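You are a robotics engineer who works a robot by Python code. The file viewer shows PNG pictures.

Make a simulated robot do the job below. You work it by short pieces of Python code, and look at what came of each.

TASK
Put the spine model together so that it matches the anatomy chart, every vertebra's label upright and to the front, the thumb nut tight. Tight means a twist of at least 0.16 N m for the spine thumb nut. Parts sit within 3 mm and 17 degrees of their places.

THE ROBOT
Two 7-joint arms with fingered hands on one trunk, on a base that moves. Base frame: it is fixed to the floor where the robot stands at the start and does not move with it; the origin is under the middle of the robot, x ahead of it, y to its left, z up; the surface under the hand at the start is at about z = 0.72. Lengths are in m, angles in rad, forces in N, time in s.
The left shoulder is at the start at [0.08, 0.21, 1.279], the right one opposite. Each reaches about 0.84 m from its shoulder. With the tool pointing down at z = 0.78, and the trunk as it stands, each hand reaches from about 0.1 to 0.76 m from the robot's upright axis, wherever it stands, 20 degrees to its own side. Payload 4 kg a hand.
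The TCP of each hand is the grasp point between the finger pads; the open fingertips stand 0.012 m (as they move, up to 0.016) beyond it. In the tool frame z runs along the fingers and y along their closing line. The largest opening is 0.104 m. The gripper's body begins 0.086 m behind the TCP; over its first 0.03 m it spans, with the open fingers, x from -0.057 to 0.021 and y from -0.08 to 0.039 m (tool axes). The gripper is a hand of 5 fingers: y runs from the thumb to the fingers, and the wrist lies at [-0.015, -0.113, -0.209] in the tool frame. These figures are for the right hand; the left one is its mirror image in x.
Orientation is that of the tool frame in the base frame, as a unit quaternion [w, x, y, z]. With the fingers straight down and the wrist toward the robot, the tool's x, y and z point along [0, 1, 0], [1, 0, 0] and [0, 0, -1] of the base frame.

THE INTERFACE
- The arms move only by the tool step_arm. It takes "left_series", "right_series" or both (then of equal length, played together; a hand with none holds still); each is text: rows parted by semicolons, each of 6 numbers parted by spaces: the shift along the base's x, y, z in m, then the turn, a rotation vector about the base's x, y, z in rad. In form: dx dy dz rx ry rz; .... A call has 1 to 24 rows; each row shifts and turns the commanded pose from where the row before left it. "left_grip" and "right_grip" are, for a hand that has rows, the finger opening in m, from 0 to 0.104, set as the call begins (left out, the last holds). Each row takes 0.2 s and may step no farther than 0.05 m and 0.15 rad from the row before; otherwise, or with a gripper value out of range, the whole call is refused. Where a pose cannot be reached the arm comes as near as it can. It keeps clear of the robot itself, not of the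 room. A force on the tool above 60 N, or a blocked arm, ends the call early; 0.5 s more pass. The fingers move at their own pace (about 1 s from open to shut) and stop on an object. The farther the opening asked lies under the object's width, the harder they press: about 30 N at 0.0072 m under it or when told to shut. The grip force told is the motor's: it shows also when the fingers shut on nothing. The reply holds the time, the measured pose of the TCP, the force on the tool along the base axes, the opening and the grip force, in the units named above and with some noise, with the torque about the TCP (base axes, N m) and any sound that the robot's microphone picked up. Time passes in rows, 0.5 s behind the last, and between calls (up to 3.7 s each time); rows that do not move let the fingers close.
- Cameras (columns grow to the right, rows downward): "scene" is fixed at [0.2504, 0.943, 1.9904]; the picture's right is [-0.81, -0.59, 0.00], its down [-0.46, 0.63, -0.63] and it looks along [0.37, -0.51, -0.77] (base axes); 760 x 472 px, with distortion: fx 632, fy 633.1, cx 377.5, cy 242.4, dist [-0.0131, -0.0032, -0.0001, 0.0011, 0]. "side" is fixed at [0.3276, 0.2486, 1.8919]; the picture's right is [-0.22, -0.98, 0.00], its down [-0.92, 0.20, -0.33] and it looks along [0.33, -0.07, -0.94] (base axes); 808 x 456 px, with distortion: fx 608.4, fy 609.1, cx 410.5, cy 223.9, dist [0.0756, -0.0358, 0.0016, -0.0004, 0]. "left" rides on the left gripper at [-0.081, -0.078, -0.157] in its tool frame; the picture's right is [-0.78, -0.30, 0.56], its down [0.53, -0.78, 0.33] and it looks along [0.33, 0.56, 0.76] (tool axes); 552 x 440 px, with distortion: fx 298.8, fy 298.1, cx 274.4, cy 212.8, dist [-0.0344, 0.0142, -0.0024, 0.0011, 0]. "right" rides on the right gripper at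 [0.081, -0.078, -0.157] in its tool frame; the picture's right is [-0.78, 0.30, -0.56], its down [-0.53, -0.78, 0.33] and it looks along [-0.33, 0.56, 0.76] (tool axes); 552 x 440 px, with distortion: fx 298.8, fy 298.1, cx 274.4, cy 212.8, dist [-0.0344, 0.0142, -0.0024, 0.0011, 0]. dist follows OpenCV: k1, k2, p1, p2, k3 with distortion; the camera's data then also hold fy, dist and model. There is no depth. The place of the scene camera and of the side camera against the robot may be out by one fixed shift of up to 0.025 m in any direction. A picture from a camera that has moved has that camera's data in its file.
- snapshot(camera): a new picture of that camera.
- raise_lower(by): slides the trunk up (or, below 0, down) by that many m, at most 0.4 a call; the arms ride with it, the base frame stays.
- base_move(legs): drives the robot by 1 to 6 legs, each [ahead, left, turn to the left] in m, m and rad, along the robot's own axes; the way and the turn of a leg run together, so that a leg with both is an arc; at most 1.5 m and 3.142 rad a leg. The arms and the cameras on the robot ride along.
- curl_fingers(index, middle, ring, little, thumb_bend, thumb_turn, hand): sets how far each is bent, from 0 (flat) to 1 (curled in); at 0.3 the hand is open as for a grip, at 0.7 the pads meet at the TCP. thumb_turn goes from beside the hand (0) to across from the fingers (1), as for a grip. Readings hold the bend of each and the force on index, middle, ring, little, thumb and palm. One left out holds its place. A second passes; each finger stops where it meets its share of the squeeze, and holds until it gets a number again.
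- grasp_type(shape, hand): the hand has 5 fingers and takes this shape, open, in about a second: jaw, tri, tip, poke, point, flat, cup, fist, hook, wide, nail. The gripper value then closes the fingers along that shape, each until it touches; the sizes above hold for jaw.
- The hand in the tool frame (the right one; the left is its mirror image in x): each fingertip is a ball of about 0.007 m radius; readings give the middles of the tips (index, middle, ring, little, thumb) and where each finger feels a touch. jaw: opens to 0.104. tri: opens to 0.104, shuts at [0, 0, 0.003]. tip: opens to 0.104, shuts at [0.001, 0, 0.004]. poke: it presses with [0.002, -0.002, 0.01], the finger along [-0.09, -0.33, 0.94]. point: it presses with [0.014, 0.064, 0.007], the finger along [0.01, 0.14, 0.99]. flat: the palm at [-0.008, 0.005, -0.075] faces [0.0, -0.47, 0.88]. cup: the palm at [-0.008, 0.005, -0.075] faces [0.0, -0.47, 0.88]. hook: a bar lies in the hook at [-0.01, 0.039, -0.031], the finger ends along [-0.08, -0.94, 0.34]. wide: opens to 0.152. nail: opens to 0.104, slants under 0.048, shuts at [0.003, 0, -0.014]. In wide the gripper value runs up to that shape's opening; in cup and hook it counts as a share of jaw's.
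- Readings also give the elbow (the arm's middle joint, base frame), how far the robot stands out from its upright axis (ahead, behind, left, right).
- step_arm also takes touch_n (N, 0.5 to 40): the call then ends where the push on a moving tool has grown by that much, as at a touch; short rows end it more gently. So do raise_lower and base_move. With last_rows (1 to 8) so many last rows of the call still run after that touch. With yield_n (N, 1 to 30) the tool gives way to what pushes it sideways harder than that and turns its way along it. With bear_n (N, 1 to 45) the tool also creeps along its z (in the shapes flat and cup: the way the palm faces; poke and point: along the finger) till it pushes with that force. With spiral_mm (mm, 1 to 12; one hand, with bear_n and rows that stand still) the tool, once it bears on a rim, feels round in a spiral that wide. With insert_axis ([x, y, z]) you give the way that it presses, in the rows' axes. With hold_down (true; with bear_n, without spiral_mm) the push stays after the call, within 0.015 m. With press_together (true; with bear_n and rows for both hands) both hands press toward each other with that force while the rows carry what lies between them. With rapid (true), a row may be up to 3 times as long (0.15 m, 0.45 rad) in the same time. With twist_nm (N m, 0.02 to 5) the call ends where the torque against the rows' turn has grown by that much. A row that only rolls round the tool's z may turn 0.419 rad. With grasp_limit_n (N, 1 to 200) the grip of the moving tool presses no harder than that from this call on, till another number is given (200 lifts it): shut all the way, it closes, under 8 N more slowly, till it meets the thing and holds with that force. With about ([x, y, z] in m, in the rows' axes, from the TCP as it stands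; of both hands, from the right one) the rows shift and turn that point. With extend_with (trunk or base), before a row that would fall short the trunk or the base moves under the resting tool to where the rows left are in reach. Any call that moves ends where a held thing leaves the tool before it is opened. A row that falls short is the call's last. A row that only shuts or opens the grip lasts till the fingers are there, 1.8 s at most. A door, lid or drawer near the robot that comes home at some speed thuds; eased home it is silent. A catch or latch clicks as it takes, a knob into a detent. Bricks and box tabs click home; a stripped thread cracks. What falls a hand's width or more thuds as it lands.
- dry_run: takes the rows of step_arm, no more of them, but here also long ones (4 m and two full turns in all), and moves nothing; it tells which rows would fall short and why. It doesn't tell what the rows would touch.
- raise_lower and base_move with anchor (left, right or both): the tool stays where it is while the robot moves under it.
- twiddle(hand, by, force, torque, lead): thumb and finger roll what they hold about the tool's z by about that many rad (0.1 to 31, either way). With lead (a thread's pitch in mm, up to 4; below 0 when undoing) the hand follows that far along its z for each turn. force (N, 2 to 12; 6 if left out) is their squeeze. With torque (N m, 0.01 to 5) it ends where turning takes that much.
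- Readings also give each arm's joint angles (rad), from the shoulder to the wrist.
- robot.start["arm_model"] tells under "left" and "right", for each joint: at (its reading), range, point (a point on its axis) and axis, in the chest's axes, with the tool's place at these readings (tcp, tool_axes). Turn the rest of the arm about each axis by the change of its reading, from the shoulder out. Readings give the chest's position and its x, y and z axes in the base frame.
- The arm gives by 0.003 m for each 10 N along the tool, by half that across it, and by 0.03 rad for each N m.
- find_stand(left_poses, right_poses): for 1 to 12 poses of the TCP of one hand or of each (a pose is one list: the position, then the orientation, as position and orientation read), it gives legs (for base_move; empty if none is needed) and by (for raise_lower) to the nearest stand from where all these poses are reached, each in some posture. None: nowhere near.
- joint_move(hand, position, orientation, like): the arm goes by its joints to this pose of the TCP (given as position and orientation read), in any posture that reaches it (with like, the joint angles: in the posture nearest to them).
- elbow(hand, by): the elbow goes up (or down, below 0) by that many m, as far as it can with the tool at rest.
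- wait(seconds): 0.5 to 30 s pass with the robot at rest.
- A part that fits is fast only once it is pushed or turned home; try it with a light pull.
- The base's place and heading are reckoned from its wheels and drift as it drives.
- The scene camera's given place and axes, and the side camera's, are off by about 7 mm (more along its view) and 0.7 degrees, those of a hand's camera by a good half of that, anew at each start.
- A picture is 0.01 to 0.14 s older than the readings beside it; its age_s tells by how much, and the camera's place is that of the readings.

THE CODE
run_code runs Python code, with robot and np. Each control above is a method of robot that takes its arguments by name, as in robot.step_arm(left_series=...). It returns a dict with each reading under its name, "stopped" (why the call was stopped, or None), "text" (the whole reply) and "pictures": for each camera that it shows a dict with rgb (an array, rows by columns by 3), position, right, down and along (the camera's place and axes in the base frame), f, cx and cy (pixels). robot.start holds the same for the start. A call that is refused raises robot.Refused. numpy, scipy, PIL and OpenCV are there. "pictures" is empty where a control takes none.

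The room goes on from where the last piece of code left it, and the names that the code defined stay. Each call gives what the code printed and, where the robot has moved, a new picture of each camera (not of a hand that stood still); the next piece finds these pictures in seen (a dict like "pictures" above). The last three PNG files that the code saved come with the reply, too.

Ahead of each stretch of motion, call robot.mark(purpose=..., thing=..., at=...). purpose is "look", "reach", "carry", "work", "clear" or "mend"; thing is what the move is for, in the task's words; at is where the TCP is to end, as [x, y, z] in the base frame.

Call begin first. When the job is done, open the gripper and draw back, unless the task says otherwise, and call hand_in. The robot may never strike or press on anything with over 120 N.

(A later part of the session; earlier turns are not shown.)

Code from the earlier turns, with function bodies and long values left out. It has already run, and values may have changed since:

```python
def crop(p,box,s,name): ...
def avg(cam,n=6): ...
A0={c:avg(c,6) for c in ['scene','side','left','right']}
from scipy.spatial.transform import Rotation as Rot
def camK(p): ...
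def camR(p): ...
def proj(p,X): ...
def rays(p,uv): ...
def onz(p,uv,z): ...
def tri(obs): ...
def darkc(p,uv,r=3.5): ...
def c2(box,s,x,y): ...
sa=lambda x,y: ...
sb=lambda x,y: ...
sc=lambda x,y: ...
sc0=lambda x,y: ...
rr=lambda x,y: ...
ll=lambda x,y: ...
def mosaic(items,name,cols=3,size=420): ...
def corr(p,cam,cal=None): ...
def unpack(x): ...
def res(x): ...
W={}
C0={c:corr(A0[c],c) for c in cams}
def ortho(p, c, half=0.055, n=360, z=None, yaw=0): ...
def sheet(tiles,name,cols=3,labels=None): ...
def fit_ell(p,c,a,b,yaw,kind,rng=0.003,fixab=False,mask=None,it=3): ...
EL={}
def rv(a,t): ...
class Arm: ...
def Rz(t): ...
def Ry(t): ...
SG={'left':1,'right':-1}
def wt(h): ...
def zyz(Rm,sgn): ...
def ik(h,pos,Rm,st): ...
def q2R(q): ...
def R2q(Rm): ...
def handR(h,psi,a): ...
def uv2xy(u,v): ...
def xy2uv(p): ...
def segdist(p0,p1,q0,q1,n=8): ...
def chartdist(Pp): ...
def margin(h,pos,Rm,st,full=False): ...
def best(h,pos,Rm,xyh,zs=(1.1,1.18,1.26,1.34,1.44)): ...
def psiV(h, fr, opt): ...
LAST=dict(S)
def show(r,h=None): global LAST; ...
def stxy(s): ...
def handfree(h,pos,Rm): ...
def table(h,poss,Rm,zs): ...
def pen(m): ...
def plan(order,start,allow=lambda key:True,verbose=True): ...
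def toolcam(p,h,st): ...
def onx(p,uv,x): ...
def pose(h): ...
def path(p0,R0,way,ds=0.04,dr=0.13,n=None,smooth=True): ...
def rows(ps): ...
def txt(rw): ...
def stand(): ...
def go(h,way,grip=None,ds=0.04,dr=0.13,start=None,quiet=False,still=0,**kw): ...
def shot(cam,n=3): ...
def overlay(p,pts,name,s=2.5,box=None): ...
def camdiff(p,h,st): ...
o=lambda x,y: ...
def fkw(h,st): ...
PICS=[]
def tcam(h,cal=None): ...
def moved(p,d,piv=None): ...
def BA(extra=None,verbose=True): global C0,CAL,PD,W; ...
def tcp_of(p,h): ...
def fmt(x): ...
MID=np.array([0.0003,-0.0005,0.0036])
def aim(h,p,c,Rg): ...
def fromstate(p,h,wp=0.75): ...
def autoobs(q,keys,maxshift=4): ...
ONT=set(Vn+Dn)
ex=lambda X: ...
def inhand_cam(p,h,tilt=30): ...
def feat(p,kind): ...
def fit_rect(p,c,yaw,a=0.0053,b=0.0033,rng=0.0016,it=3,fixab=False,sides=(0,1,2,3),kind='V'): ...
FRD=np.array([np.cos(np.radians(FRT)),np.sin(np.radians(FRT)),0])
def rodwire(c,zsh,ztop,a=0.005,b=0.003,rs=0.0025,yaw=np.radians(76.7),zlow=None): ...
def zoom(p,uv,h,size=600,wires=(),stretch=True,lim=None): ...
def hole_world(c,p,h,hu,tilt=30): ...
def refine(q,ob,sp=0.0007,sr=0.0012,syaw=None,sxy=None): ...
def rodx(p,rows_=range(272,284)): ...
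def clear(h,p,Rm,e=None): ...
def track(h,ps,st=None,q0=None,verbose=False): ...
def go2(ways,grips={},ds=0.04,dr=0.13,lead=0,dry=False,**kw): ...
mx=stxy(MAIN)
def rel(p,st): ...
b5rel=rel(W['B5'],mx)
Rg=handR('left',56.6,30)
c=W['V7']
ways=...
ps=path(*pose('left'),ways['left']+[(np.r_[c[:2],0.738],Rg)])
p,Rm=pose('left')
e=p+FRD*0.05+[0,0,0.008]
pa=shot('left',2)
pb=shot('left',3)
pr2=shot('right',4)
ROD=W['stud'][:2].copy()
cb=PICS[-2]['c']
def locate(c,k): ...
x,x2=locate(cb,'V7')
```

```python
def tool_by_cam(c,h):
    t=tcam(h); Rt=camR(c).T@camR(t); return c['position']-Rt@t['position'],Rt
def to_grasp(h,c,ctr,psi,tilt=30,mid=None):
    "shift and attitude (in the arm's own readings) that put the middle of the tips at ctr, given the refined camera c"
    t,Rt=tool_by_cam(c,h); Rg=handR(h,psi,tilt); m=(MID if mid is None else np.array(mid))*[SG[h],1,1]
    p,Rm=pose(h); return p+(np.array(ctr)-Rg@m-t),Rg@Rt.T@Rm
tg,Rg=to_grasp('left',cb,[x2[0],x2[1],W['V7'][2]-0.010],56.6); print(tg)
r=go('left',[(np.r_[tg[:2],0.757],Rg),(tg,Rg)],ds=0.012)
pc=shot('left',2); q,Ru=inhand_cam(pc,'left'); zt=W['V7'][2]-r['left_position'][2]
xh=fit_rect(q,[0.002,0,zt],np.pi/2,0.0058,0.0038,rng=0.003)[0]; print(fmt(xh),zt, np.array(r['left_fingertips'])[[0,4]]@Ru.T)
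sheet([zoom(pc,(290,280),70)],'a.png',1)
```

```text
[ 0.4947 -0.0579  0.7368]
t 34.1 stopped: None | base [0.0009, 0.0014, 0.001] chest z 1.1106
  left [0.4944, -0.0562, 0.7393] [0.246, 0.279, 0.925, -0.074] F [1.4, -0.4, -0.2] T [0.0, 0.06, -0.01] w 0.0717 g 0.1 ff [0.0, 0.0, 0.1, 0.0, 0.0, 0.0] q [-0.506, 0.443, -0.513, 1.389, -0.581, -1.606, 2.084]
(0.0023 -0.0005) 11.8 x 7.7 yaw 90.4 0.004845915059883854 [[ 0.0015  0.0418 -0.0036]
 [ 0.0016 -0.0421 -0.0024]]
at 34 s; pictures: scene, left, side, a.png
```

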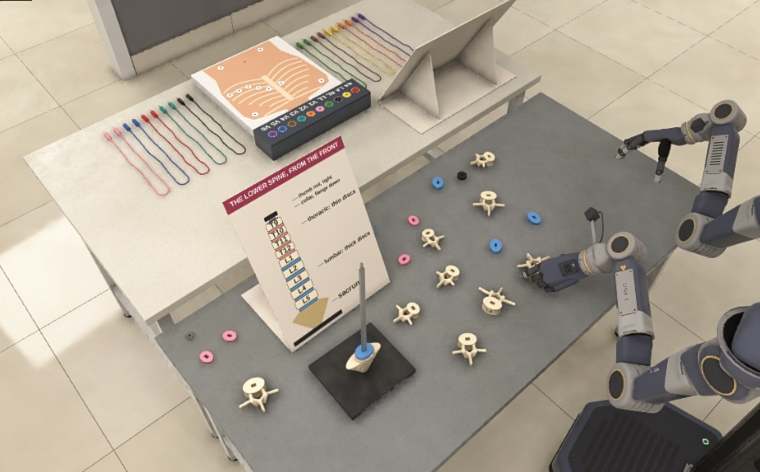

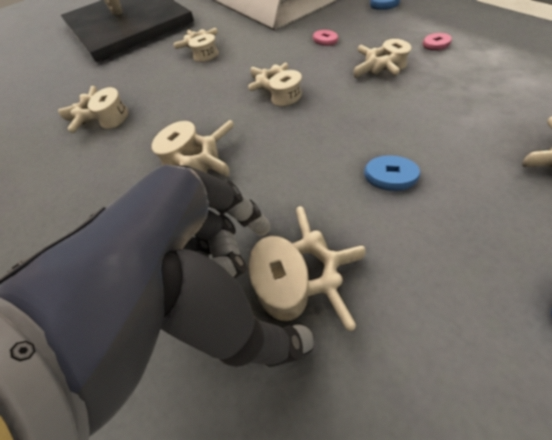

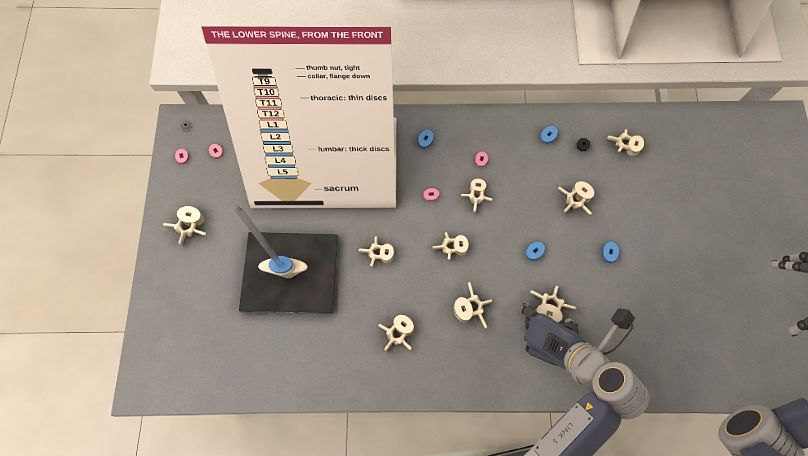

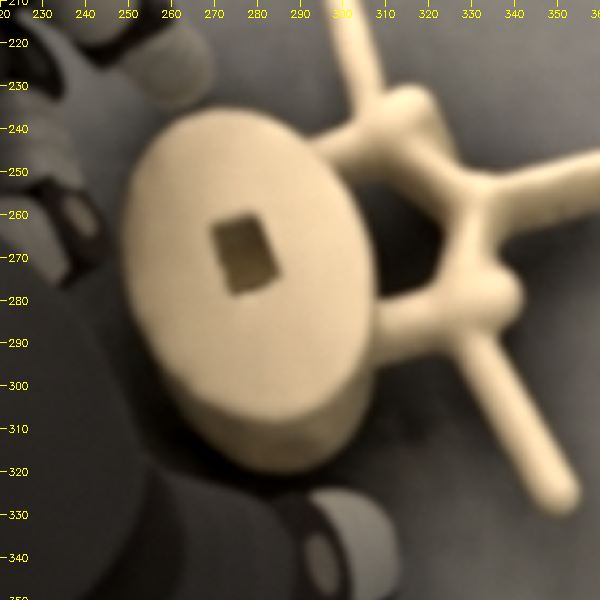

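```python
r=robot.step_arm(left_series='0 0 -0.002 0 0 0; 0 0 0 0 0 0; 0 0 0 0 0 0; 0 0 0 0 0 0',left_grip=0.0,grasp_limit_n=18); show(r,'left')
pd_=shot('left',3); q,Ru=inhand_cam(pd_,'left'); zt=W['V7'][2]-r['left_position'][2]
xh=fit_rect(q,[0.002,0,zt],np.pi/2,0.0058,0.0038,rng=0.003)[0]; print(fmt(xh),zt, np.array(r['left_fingertips'])[[0,4]]@Ru.T)
print(fmt(fit_ell(q,[xh[0],xh[1],zt],0.0249,0.0178,np.pi/2,'V',0.002)[0]))
sheet([zoom(pd_,(290,280),70)],'a.png',1)
```

```text
t 36.2 stopped: None | base [0.0009, 0.0014, 0.001] chest z 1.1107
  left [0.4934, -0.0553, 0.7345] [0.246, 0.279, 0.925, -0.074] F [-0.9, -0.1, -0.2] T [0.01, 0.0, -0.02] w 0.0416 g 17.6 ff [16.3, 0.0, 0.0, 0.1, 16.6, 0.0] q [-0.501, 0.438, -0.513, 1.384, -0.581, -1.593, 2.086]
   left_touch [[-0.0012, 0.0198, 0.0043], None, None, None, [-0.0014, -0.029, 0.0031]]
(0.0030 -0.0027) 7.5 x 7.5 yaw 92.2 0.00964591505988377 [[ 0.0032  0.0241 -0.0028]
 [ 0.002  -0.0345 -0.0024]]
(0.0030 -0.0048) 49.8 x 35.4 yaw 90.1
at 36 s; pictures: scene, left, side, a.png
```

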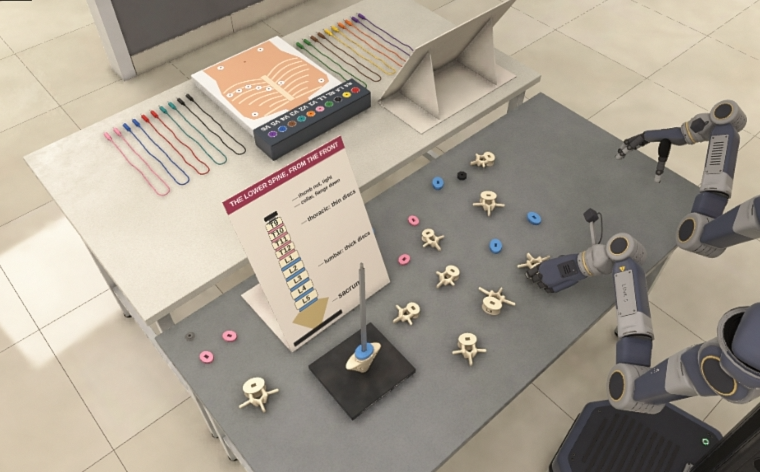

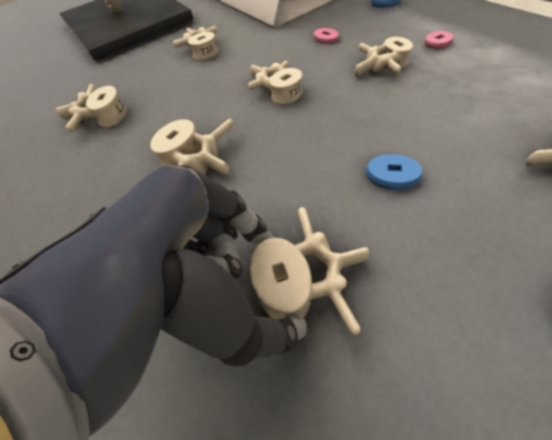

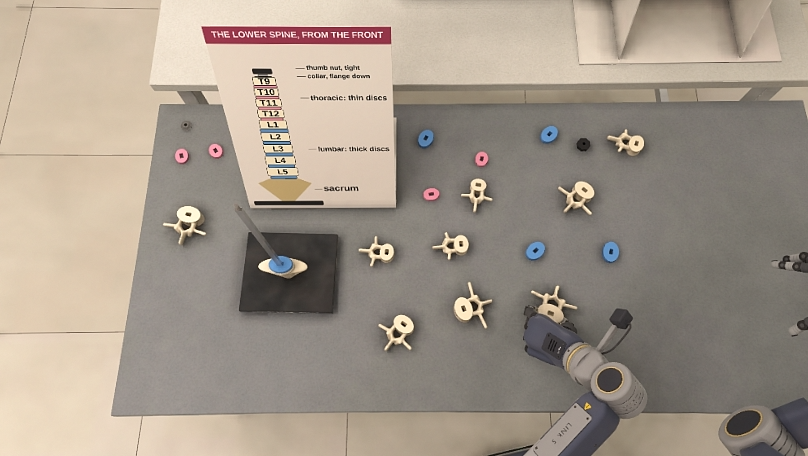

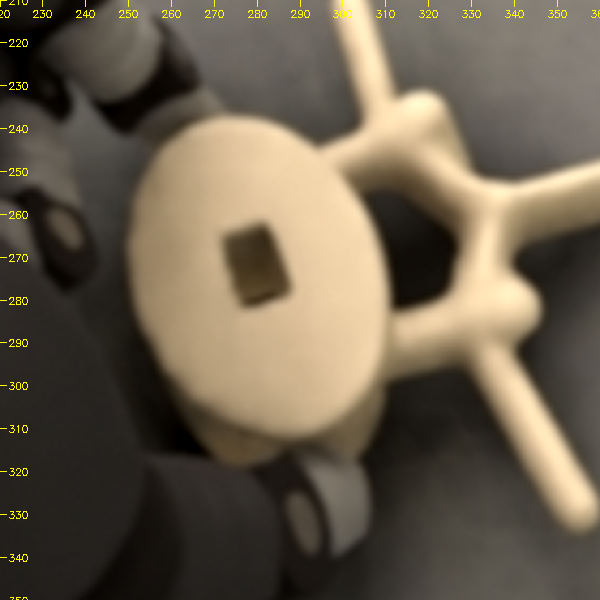

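```python
MID=np.array([0.0003,-0.0045,0.0036])
def inhand(p,h,k,zt,guess=(0.002,-0.005),yaw=np.pi/2,tilt=30):
    q,Ru=inhand_cam(p,h,tilt); a,b=EL[k][2],EL[k][3]; hs=(0.0058,0.0038) if k[0]=='V' else (0.0053,0.0033)
    n=darkc(q,proj(q,[guess[0],guess[1],zt])[0],12) if k[0]=='V' else proj(q,[guess[0],guess[1],zt])[0]
    c=onz(q,n,zt)[0]
    x,e=fit_rect(q,c,yaw,*hs,kind=k[0],rng=0.002); x2,e2,n=fit_ell(q,[x[0],x[1],zt],a,b,yaw,k[0],0.002)
    print('in hand: hole',fmt(x),'| ell',fmt(x2),'(%.1f x %.1f)'%(a*2000,b*2000)); return x,x2
zt=0.0096; inhand(pd_,'left','V7',zt); hu=np.array([0.003,-0.0048,zt])
Rpl=handR('left',76.7,30)
def tcp_for(h,hu,zhole,Rpl,tilt=30):
    Ru=handR(h,90,tilt); return np.r_[ROD,zhole]-Rpl@Ru.T@hu
hover=tcp_for('left',hu,1.125+0.008+0.024,Rpl); print(hover)
p,Rm=pose('left'); st=stand(); st2=(*st[:3],st[3]+0.29)
way=[([0.58,0.25,1.15],None),(hover+[-0.02,-0.05,0.004],Rpl),(hover,Rpl)]
ps=path(p+[0,0,0.29],Rm,way); print(track('left',ps[1:],st2))
robot.mark(purpose='carry',thing='vertebra L5',at=[hover[0],hover[1],0.837])
r=robot.raise_lower(by=0.29); show(r,'left')
r=go('left',way,ds=0.045,still=2)
pe=shot('left',4); ce=corr(fromstate(pe,'left',0.85),'left'); ob=autoobs(ce,ONT-{'V7'}); ce,d=refine(ce,ob); print(list(ob),d)
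x,x2=inhand(pe,'left','V7',zt); print(hole_world(ce,pe,'left',[x[0],x[1],zt])[0],ROD)
wr=rodwire(ROD,1.1066,1.1216,0.0045,0.0025,zlow=0.822)
sheet([zoom(ce,(290,310),85,800,wires=wr)],'a.png',1)
```

```text
in hand: hole (0.0030 -0.0048) 11.7 x 7.6 yaw 89.8 | ell (0.0030 -0.0048) 49.8 x 35.4 yaw 90.1 (50.2 x 35.8)
[0.675  0.4224 1.1474]
('margin 0.38 jump 0.12', array([ 0.43,  0.84, -0.28,  1.17, -0.21, -1.29,  1.34]), 'rod,chart,table', array([0.027, 0.312, 0.316]))
t 40.2 stopped: None | base [0.0009, 0.0014, 0.001] chest z 1.4017
  left [0.4963, -0.0557, 1.0252] [0.245, 0.279, 0.925, -0.074] F [0.2, 0.0, -0.9] T [0.03, 0.03, -0.02] w 0.0404 g 17.7 ff [16.4, 0.0, 0.1, 0.0, 16.6, 0.0] q [-0.485, 0.443, -0.538, 1.381, -0.571, -1.599, 2.094]
   left_touch [[-0.0007, 0.02, 0.0041], None, None, None, [-0.001, -0.0286, 0.0035]]
t 43.5 stopped: None | base [0.0009, 0.0014, 0.001] chest z 1.4019
  left [0.6741, 0.4215, 1.1455] [0.26, 0.112, 0.959, -0.029] F [0.2, -0.2, -1.2] T [0.02, 0.01, 0.03] w 0.0406 g 17.8 ff [16.6, 0.0, 0.0, 0.1, 16.9, 0.0] q [0.328, 0.805, -0.087, 1.194, -0.311, -1.269, 1.257]
   left_touch [[-0.0012, 0.02, 0.0037], None, None, None, [-0.0011, -0.0296, 0.0032]]
['P1', 'P2'] [ 0.0003  0.0003  0.0003  0.0008 -0.0009  0.0002]
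in hand: hole (0.0045 -0.0044) 11.1 x 7.4 yaw 89.7 | ell (0.0044 -0.0045) 49.8 x 34.5 yaw 91.5 (50.2 x 35.8)
[0.6778 0.4167 1.1557] [0.6769 0.4171]
at 43 s; pictures: scene, right, left, side, a.png
```

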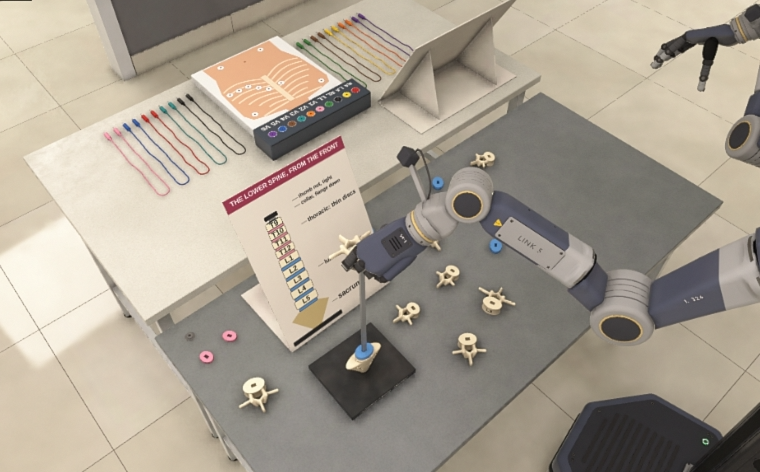

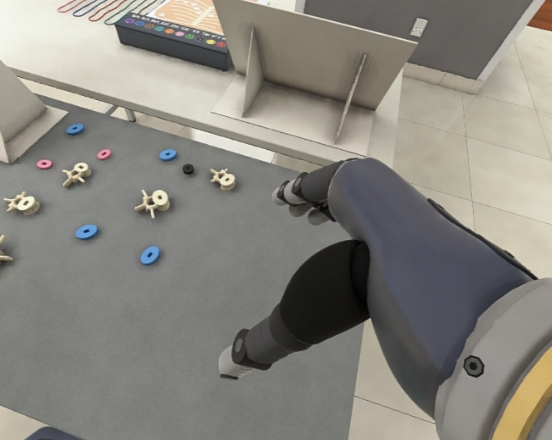

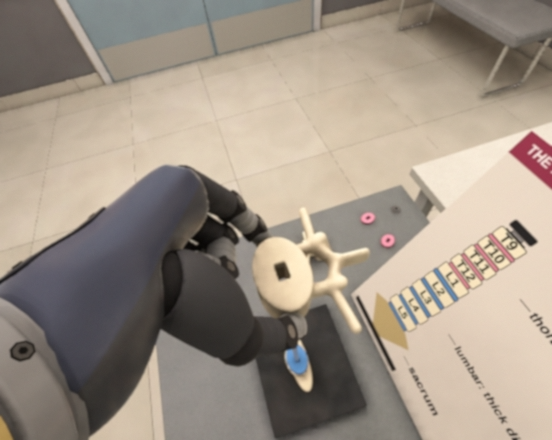

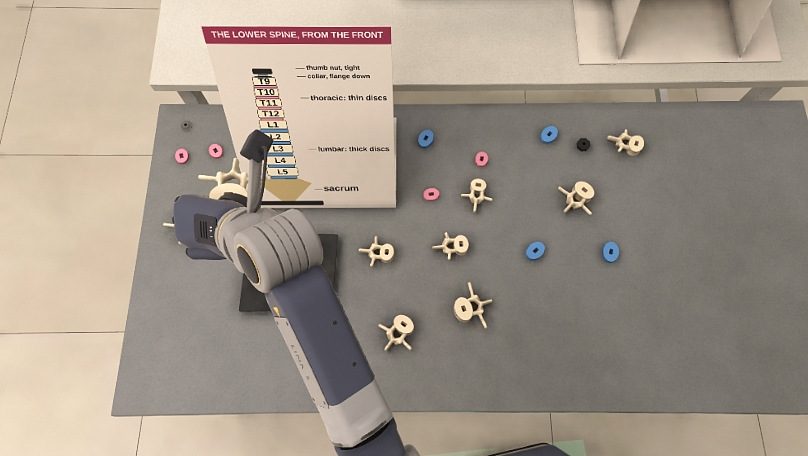

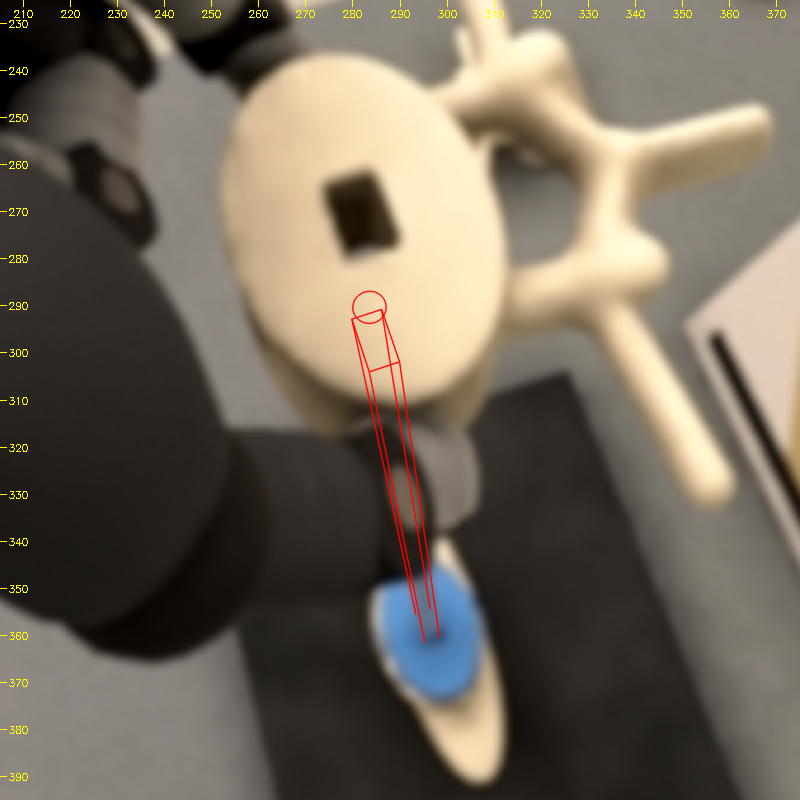

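```python
a=zoom(pd_,(310,275),75,700,stretch=False); b=zoom(pe,(310,275),75,700,stretch=False)
m=np.dstack([a[...,0],b[...,0],b[...,0]]); sheet([a,b,m],'a.png',3)
print(pd_['state']['left_fingertips'],pe['state']['left_fingertips'])
```

```text
[[-0.0014, 0.0241, 0.004], [0.008, -0.0046, -0.0525], [0.0258, -0.0067, -0.0613], [0.0367, -0.0076, -0.0666], [-0.0005, -0.0345, 0.0031]] [[-0.0014, 0.0241, 0.004], [0.0076, -0.0031, -0.0588], [0.025, -0.0033, -0.0654], [0.0366, -0.0049, -0.0707], [-0.0005, -0.0345, 0.0031]]
at 43 s; pictures: none, as the robot has not moved
```

View /workdir/runs/start0/a.png

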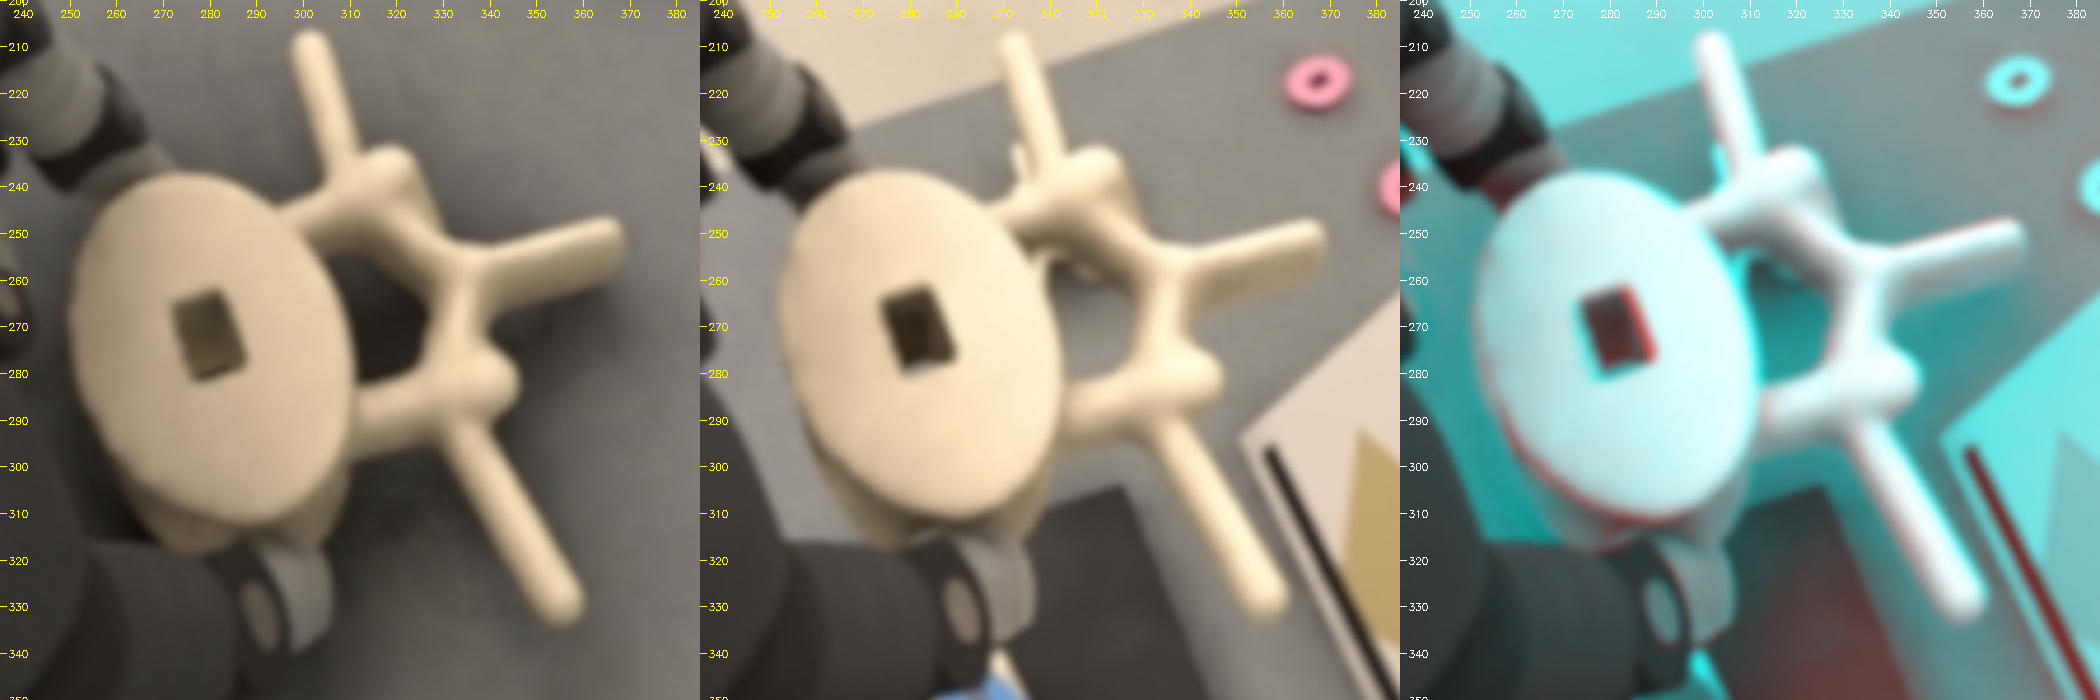

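```python
ONT.discard('V7')
p,Rm=pose('left')
r=go('left',[(p+[0.0002,0.0004,-0.05],Rm)],ds=0.005,touch_n=3.0)
pf=shot('left',3); cf=corr(fromstate(pf,'left',0.85),'left'); ob=autoobs(cf,ONT); cf,d=refine(cf,ob); print(list(ob),d,hole_world(cf,pf,'left',[x[0],x[1],zt])[0],ROD)
sheet([zoom(cf,(290,290),70,700,wires=wr)],'a.png',1)
```

```text
t 46.0 stopped: None | base [0.0009, 0.0014, 0.001] chest z 1.4019
  left [0.6753, 0.422, 1.098] [0.26, 0.113, 0.959, -0.029] F [-0.2, 0.3, -0.4] T [0.0, -0.01, 0.01] w 0.0403 g 17.8 ff [16.9, 0.0, 0.0, 0.0, 17.1, 0.0] q [0.328, 0.735, -0.086, 1.134, -0.333, -1.147, 1.302]
   left_touch [[-0.001, 0.0207, 0.0044], None, None, None, [-0.002, -0.0287, 0.0025]]
['P1', 'P2'] [-0.0002  0.0003 -0.      0.0005  0.0004  0.0004] [0.678  0.4174 1.1077] [0.6769 0.4171]
at 46 s; pictures: scene, left, side, a.png
```

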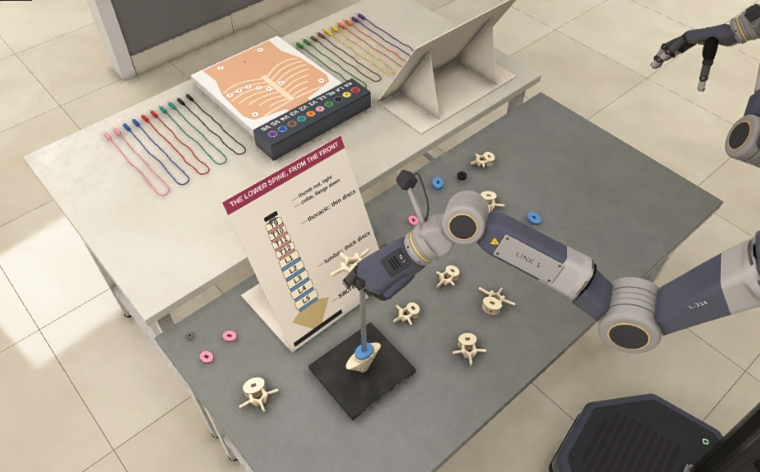

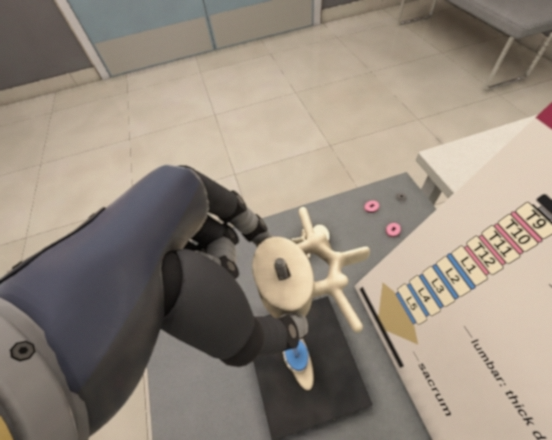

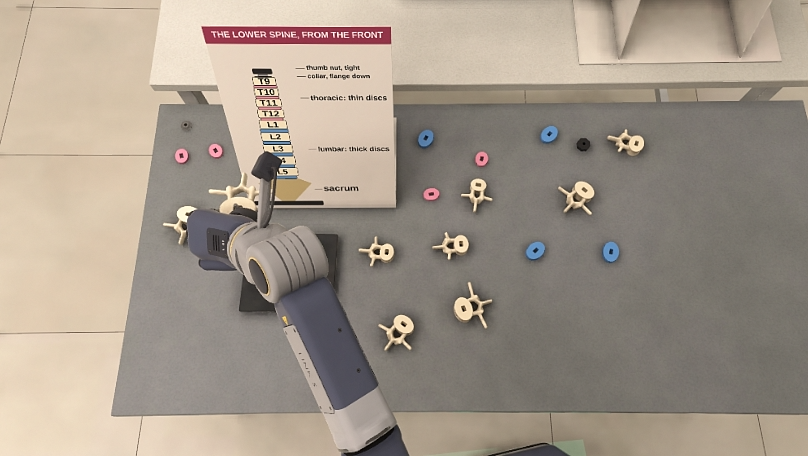

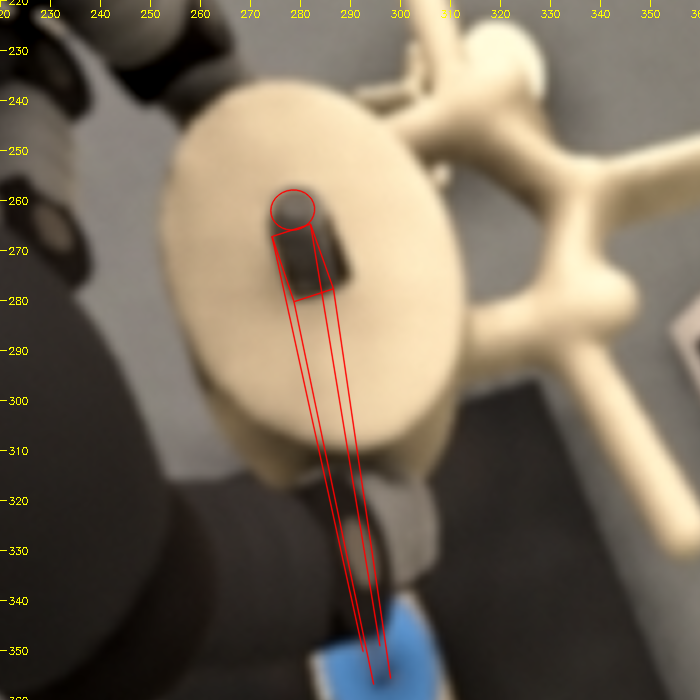

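```python
r=robot.raise_lower(by=-0.255); show(r,'left')
r=robot.raise_lower(by=-0.014,touch_n=3.0); show(r,'left')
pg=shot('left',3); cg=corr(fromstate(pg,'left',0.85),'left'); ob=autoobs(cg,ONT); cg,d=refine(cg,ob); print(list(ob),d,hole_world(cg,pg,'left',[x[0],x[1],zt])[0],ROD)
```

```text
t 49.6 stopped: None | base [0.0009, 0.0014, 0.001] chest z 1.147
  left [0.674, 0.4224, 0.8433] [0.261, 0.112, 0.958, -0.029] F [0.8, 0.6, -0.8] T [-0.01, -0.02, 0.0] w 0.04 g 18.0 ff [16.1, 0.1, 0.1, 0.0, 16.4, 0.0] q [0.346, 0.737, -0.117, 1.133, -0.319, -1.148, 1.314]
   left_touch [[-0.001, 0.0196, 0.004], None, None, None, [-0.0012, -0.0289, 0.0029]]
t 50.7 stopped: the force on the tool changed by as much as was asked; the commanded pose is now the measured one | base [0.0009, 0.0014, 0.001] chest z 1.1445
  left [0.6736, 0.4228, 0.8396] [0.26, 0.112, 0.959, -0.029] F [-0.2, -1.3, 0.0] T [0.01, 0.01, 0.02] w 0.0404 g 17.8 ff [16.8, 0.0, 0.0, 0.0, 17.4, 0.0] q [0.346, 0.735, -0.119, 1.129, -0.319, -1.145, 1.316]
   left_touch [[-0.0025, 0.0197, 0.0045], None, None, None, [-0.0019, -0.0294, 0.0032]]
['P1', 'P2', 'V1'] [ 0.0002  0.0002  0.0004  0.0004 -0.0003 -0.0001] [0.677  0.4178 0.8497] [0.6769 0.4171]
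at 51 s; pictures: scene, right, left, side
```

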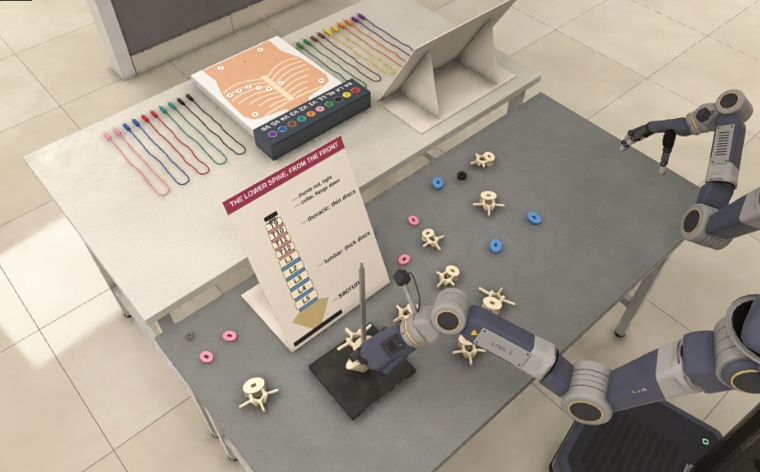

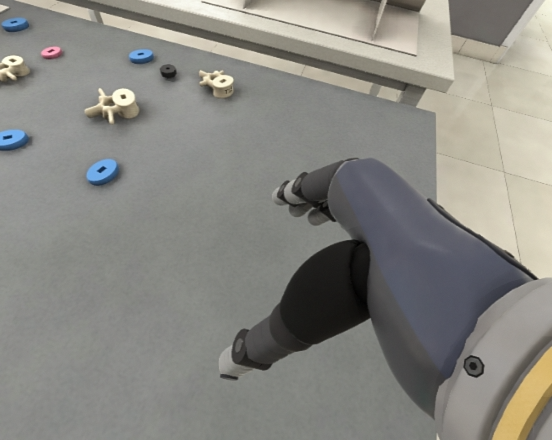

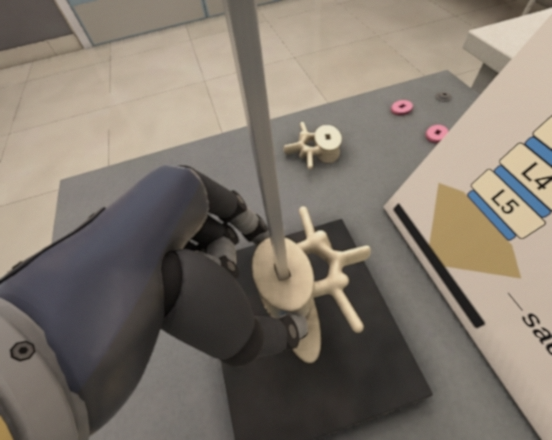

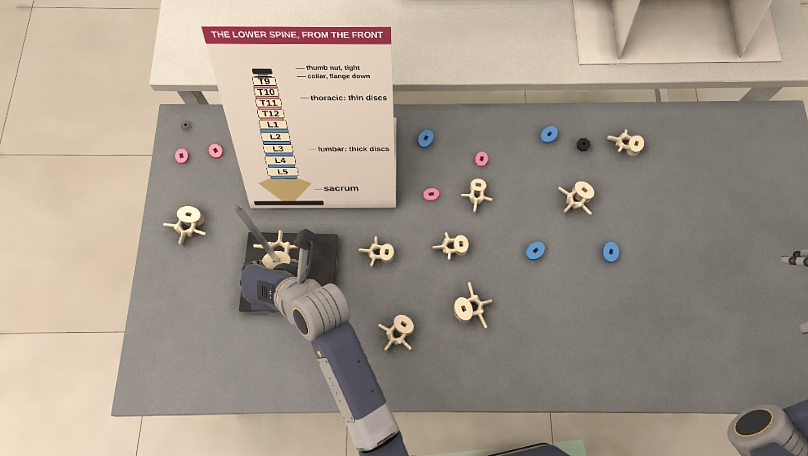

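```python
p,Rm=pose('left')
r=go('left',[(p+[0,0,-0.006],Rm)],ds=0.002,touch_n=5.0)
```

```text
t 52.1 stopped: stopped in row 3 (left hand): the force on the tool changed by as much as was asked; the commanded pose now lies on the row's line, as far along as the tool got | base [0.0009, 0.0014, 0.001] chest z 1.1444
  left [0.6736, 0.423, 0.8392] [0.263, 0.112, 0.958, -0.028] F [-0.5, -1.5, 1.3] T [0.04, -0.04, -0.04] w 0.0404 g 17.9 ff [16.3, 0.0, 0.1, 0.0, 17.5, 0.0] q [0.346, 0.731, -0.117, 1.131, -0.323, -1.138, 1.318]
   left_touch [[-0.0021, 0.0201, 0.004], None, None, None, [-0.0019, -0.0291, 0.0036]]
at 52 s; pictures: scene, side
```

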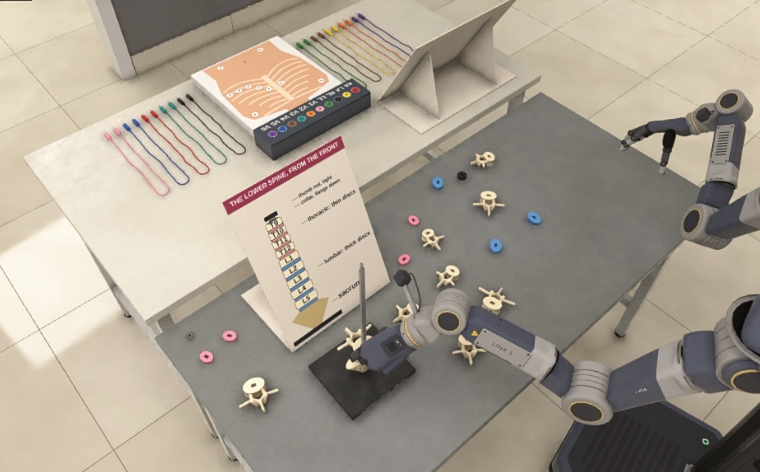

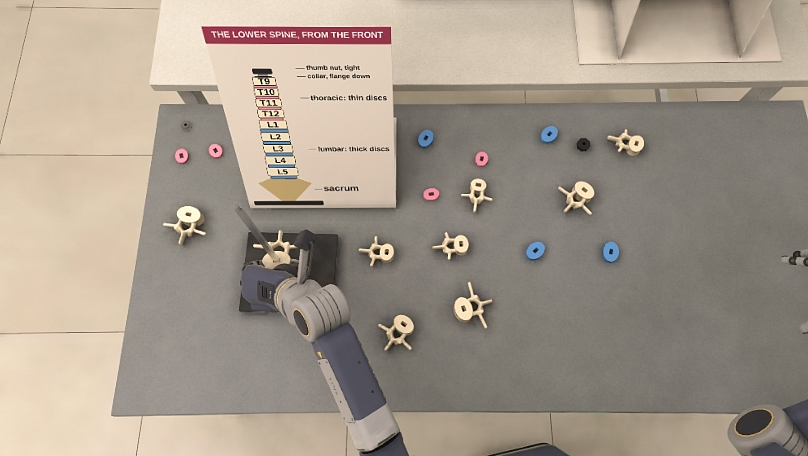

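```python
p,Rm=pose('left'); park=np.array([0.35,0.54,0.84])
robot.mark(purpose='clear',thing='vertebra L5',at=list(park))
r=go2({'left':[(p+FRD*0.06+[0,0,0.004],Rm),(park,handR('left',76.5,30))]},{'left':0.07},ds=0.035,lead=2)
s1=shot('side',3); s2=shot('scene',3); s3=shot('left',3)
sheet([zoom(s1,(280,255),35),zoom(s2,(360,348),30)],'a.png',2)
```

```text
t 55.9 stopped: None | base [0.0009, 0.0014, 0.001] chest z 1.1443
  left [0.3524, 0.5387, 0.842] [0.258, 0.114, 0.959, -0.032] F [0.4, -0.8, 0.1] T [-0.01, 0.01, -0.01] w 0.069 g 0.2 ff [0.0, 0.1, 0.0, 0.0, 0.0, 0.0] q [0.887, 0.175, 0.223, 1.932, 0.239, -1.344, 0.431]
  right [0.4238, -0.4459, 0.8639] [-0.163, 0.749, 0.611, 0.2] F [0.2, 0.1, -0.2] T [0.01, -0.01, 0.02] w 0.1036 g 0.1 ff [0.1, 0.1, 0.0, 0.0, 0.1, 0.0] q [0.632, 0.588, 0.532, 1.539, 0.555, -1.92, -0.487]
at 56 s; pictures: scene, left, side, a.png
```

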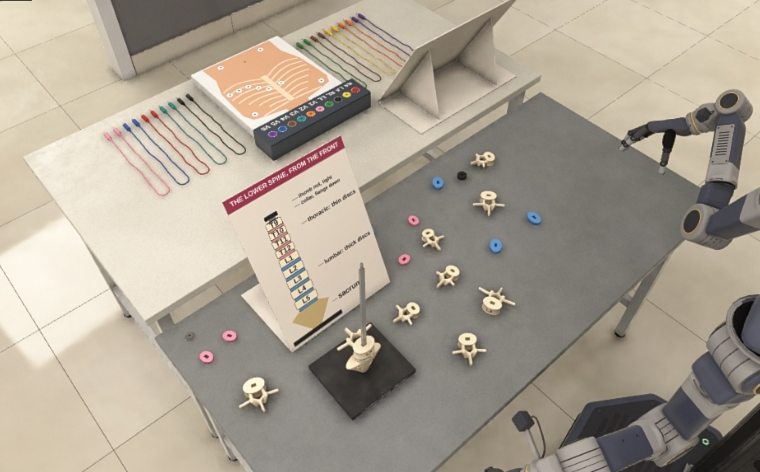

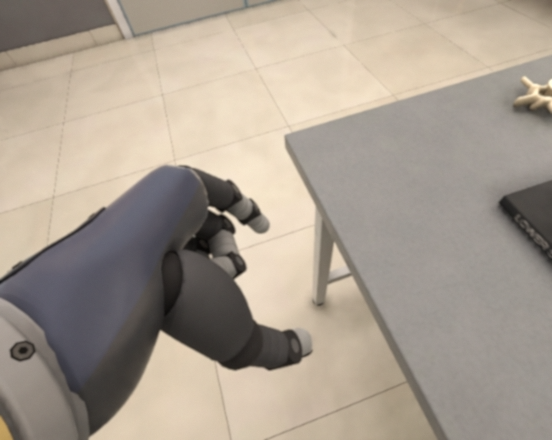

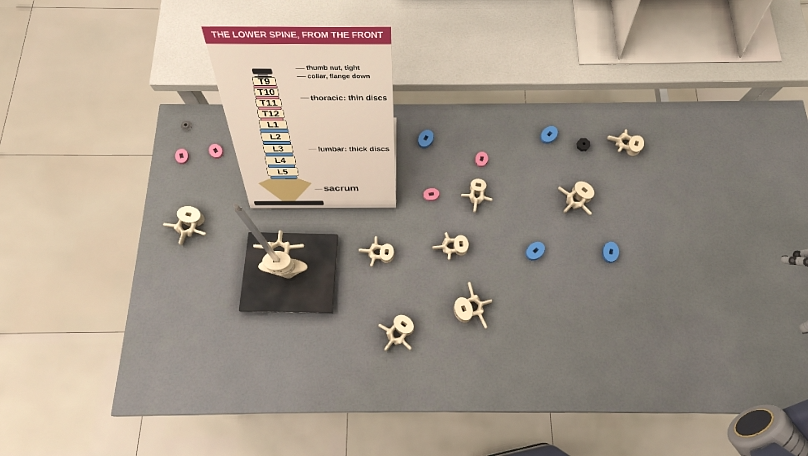

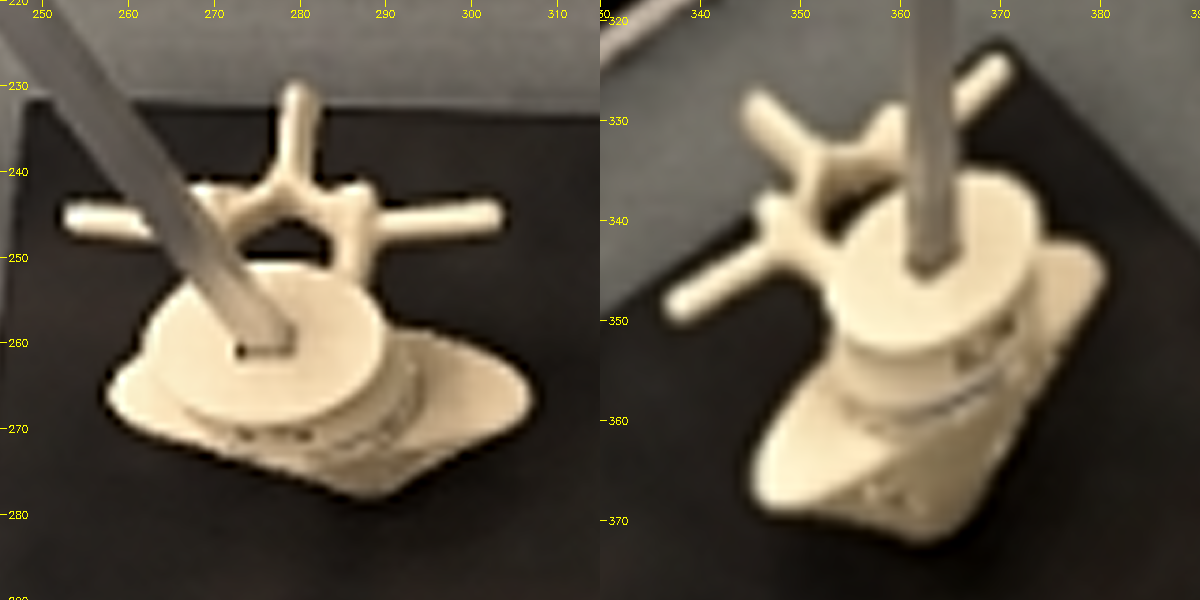

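```python
def topz(k,z0,pics):
    obs=[]
    for p_ in pics:
        c_=corr(p_,p_['cam']); x,e,n=fit_ell(c_,[*ROD,z0],EL[k][2],EL[k][3],np.radians(76.7),k[0],0.003); obs.append((c_,proj(c_,[x[0],x[1],z0])[0])); print(p_['cam'],fmt(x),round(e,2))
    X,e=tri(obs); print('top',X,e); return X
topz('V7',0.847,[s1,s2])
robot.mark(purpose='reach',thing='thick blue disc',at=[W['B5'][0],W['B5'][1],0.733])
r=robot.grasp_type(shape='tip',hand='right')
def drive_to(st):
    b=LAST['robot x, y, heading']; d=Rz(-b[2])@[st[0]-b[0],st[1]-b[1],0]; th=st[2]-b[2]
    d=Rz(-th/2)@d*((th/2)/np.sin(th/2) if abs(th)>1e-4 else 1); return [float(d[0]),float(d[1]),float(th)]
leg=drive_to(mx); print(leg)
r=robot.base_move(legs=[leg]); show(r); print(r['stands out'],r['left_elbow'],r['right_elbow'],r['chest axes'])
```

```text
side (0.6781 0.4186) 50.3 x 35.4 yaw 78.5 0.16
scene (0.6777 0.4174) 50.5 x 35.6 yaw 78.2 0.17
top [0.6772 0.4183 0.849 ] [array([0.03, 0.13]), array([-0.09, -0.07])]
[0.2414879592941949, 0.34351201119269426, -0.23312879051524585]
t 59.6 stopped: None | base [0.274, 0.3195, -0.216] chest z 1.1451
  left [0.7355, 0.7697, 0.8431] [0.252, 0.219, 0.941, -0.06] F [0.4, -0.1, 0.6] T [0.01, -0.01, 0.01] w 0.069 g 0.0 ff [0.0, 0.1, 0.0, 0.0, 0.0, 0.0] q [0.885, 0.175, 0.223, 1.932, 0.237, -1.346, 0.431]
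  right [0.5906, -0.2079, 0.8641] [-0.14, 0.811, 0.524, 0.218] F [0.1, 0.4, 0.0] T [0.04, 0.01, 0.01] w 0.1038 g 0.0 ff [0.1, 0.0, 0.1, 0.0, 0.0, 0.0] q [0.632, 0.588, 0.532, 1.541, 0.557, -1.922, -0.487]
[0.491, 0.27, 0.598, 0.596] [0.4288, 0.5224, 0.8476] [0.4175, -0.0093, 0.8895] [[0.976, -0.2177, -0.001], [0.2177, 0.976, 0.001], [0.0007, -0.0012, 1.0]]
at 60 s; pictures: scene, right, left, side
```

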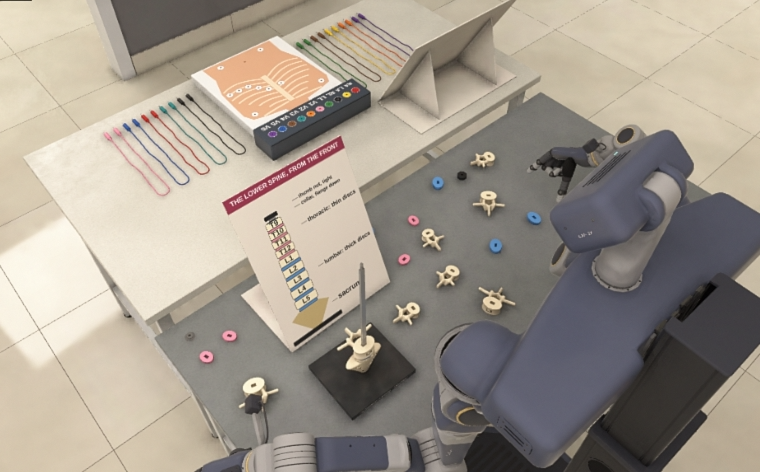

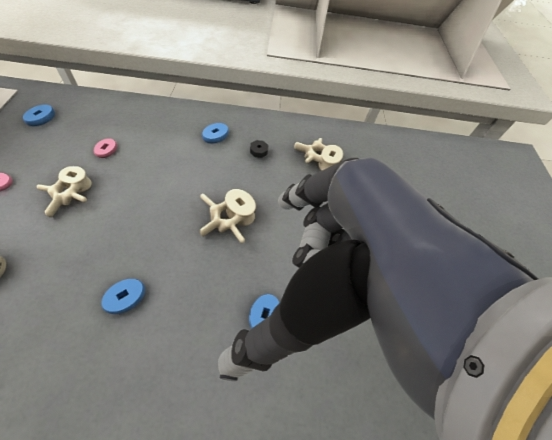

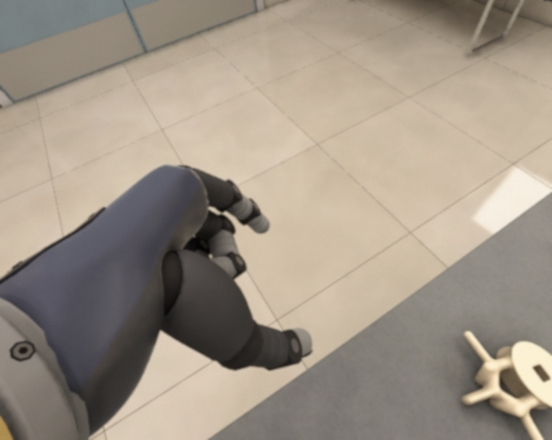

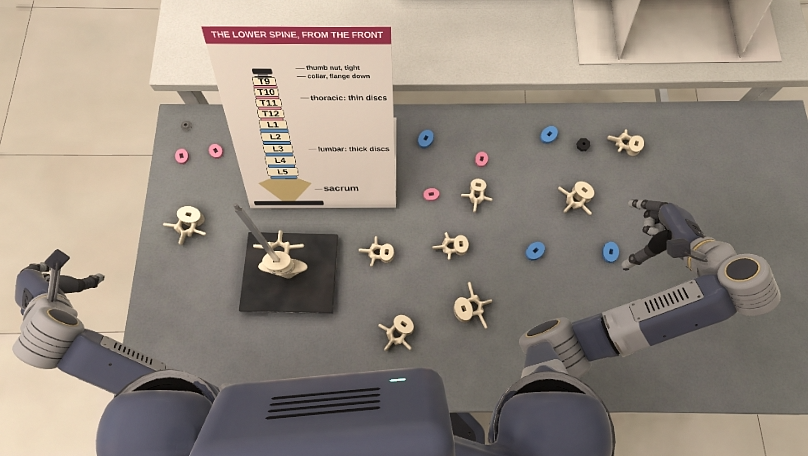

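```python
STAND=1; SD=np.zeros(3); PIV=np.r_[ROD,0]
def o2w_cam(q): return moved(q,np.array([SD[0],SD[1],0,0,0,SD[2]]),PIV)
def o2w(p,Rm=None):
    Rr=Rz(SD[2]); pw=PIV+Rr@(np.array(p)-PIV)+[SD[0],SD[1],0]; return pw if Rm is None else (pw,Rr@Rm)
def w2o(p,Rm=None):
    Rr=Rz(-SD[2]); po=PIV+Rr@(np.array(p)-[SD[0],SD[1],0]-PIV); return po if Rm is None else (po,Rr@Rm)
def pose(h): return o2w(LAST[h+'_position'],q2R(LAST[h+'_orientation']))
def stand():
    b=LAST['robot x, y, heading']; p=o2w([b[0],b[1],0]); return (p[0],p[1],b[2]+SD[2],LAST['chest position'][2])
def rows(ps):
    Rr=Rz(-SD[2]); return [np.r_[Rr@(ps[i+1][0]-ps[i][0]),Rr@Rot.from_matrix(ps[i+1][1]@ps[i][1].T).as_rotvec()] for i in range(len(ps)-1)]
def wcam(p,h=None): h=h or p['cam']; return o2w_cam(corr(fromstate(p,h,0.85),h))
pr3=shot('right',3); c=wcam(pr3)
overlay(c,W,'a.png',2.5)
hd=tri([(C0['side'],np.array((222,384.))),(C0['scene'],np.array((566,222.)))]); print(hd)
```

```text
(array([0.3892, 0.3826, 1.4027]), [array([ 3.54, 17.98]), array([-9.91, -5.79])])
at 60 s; pictures: a.png
```

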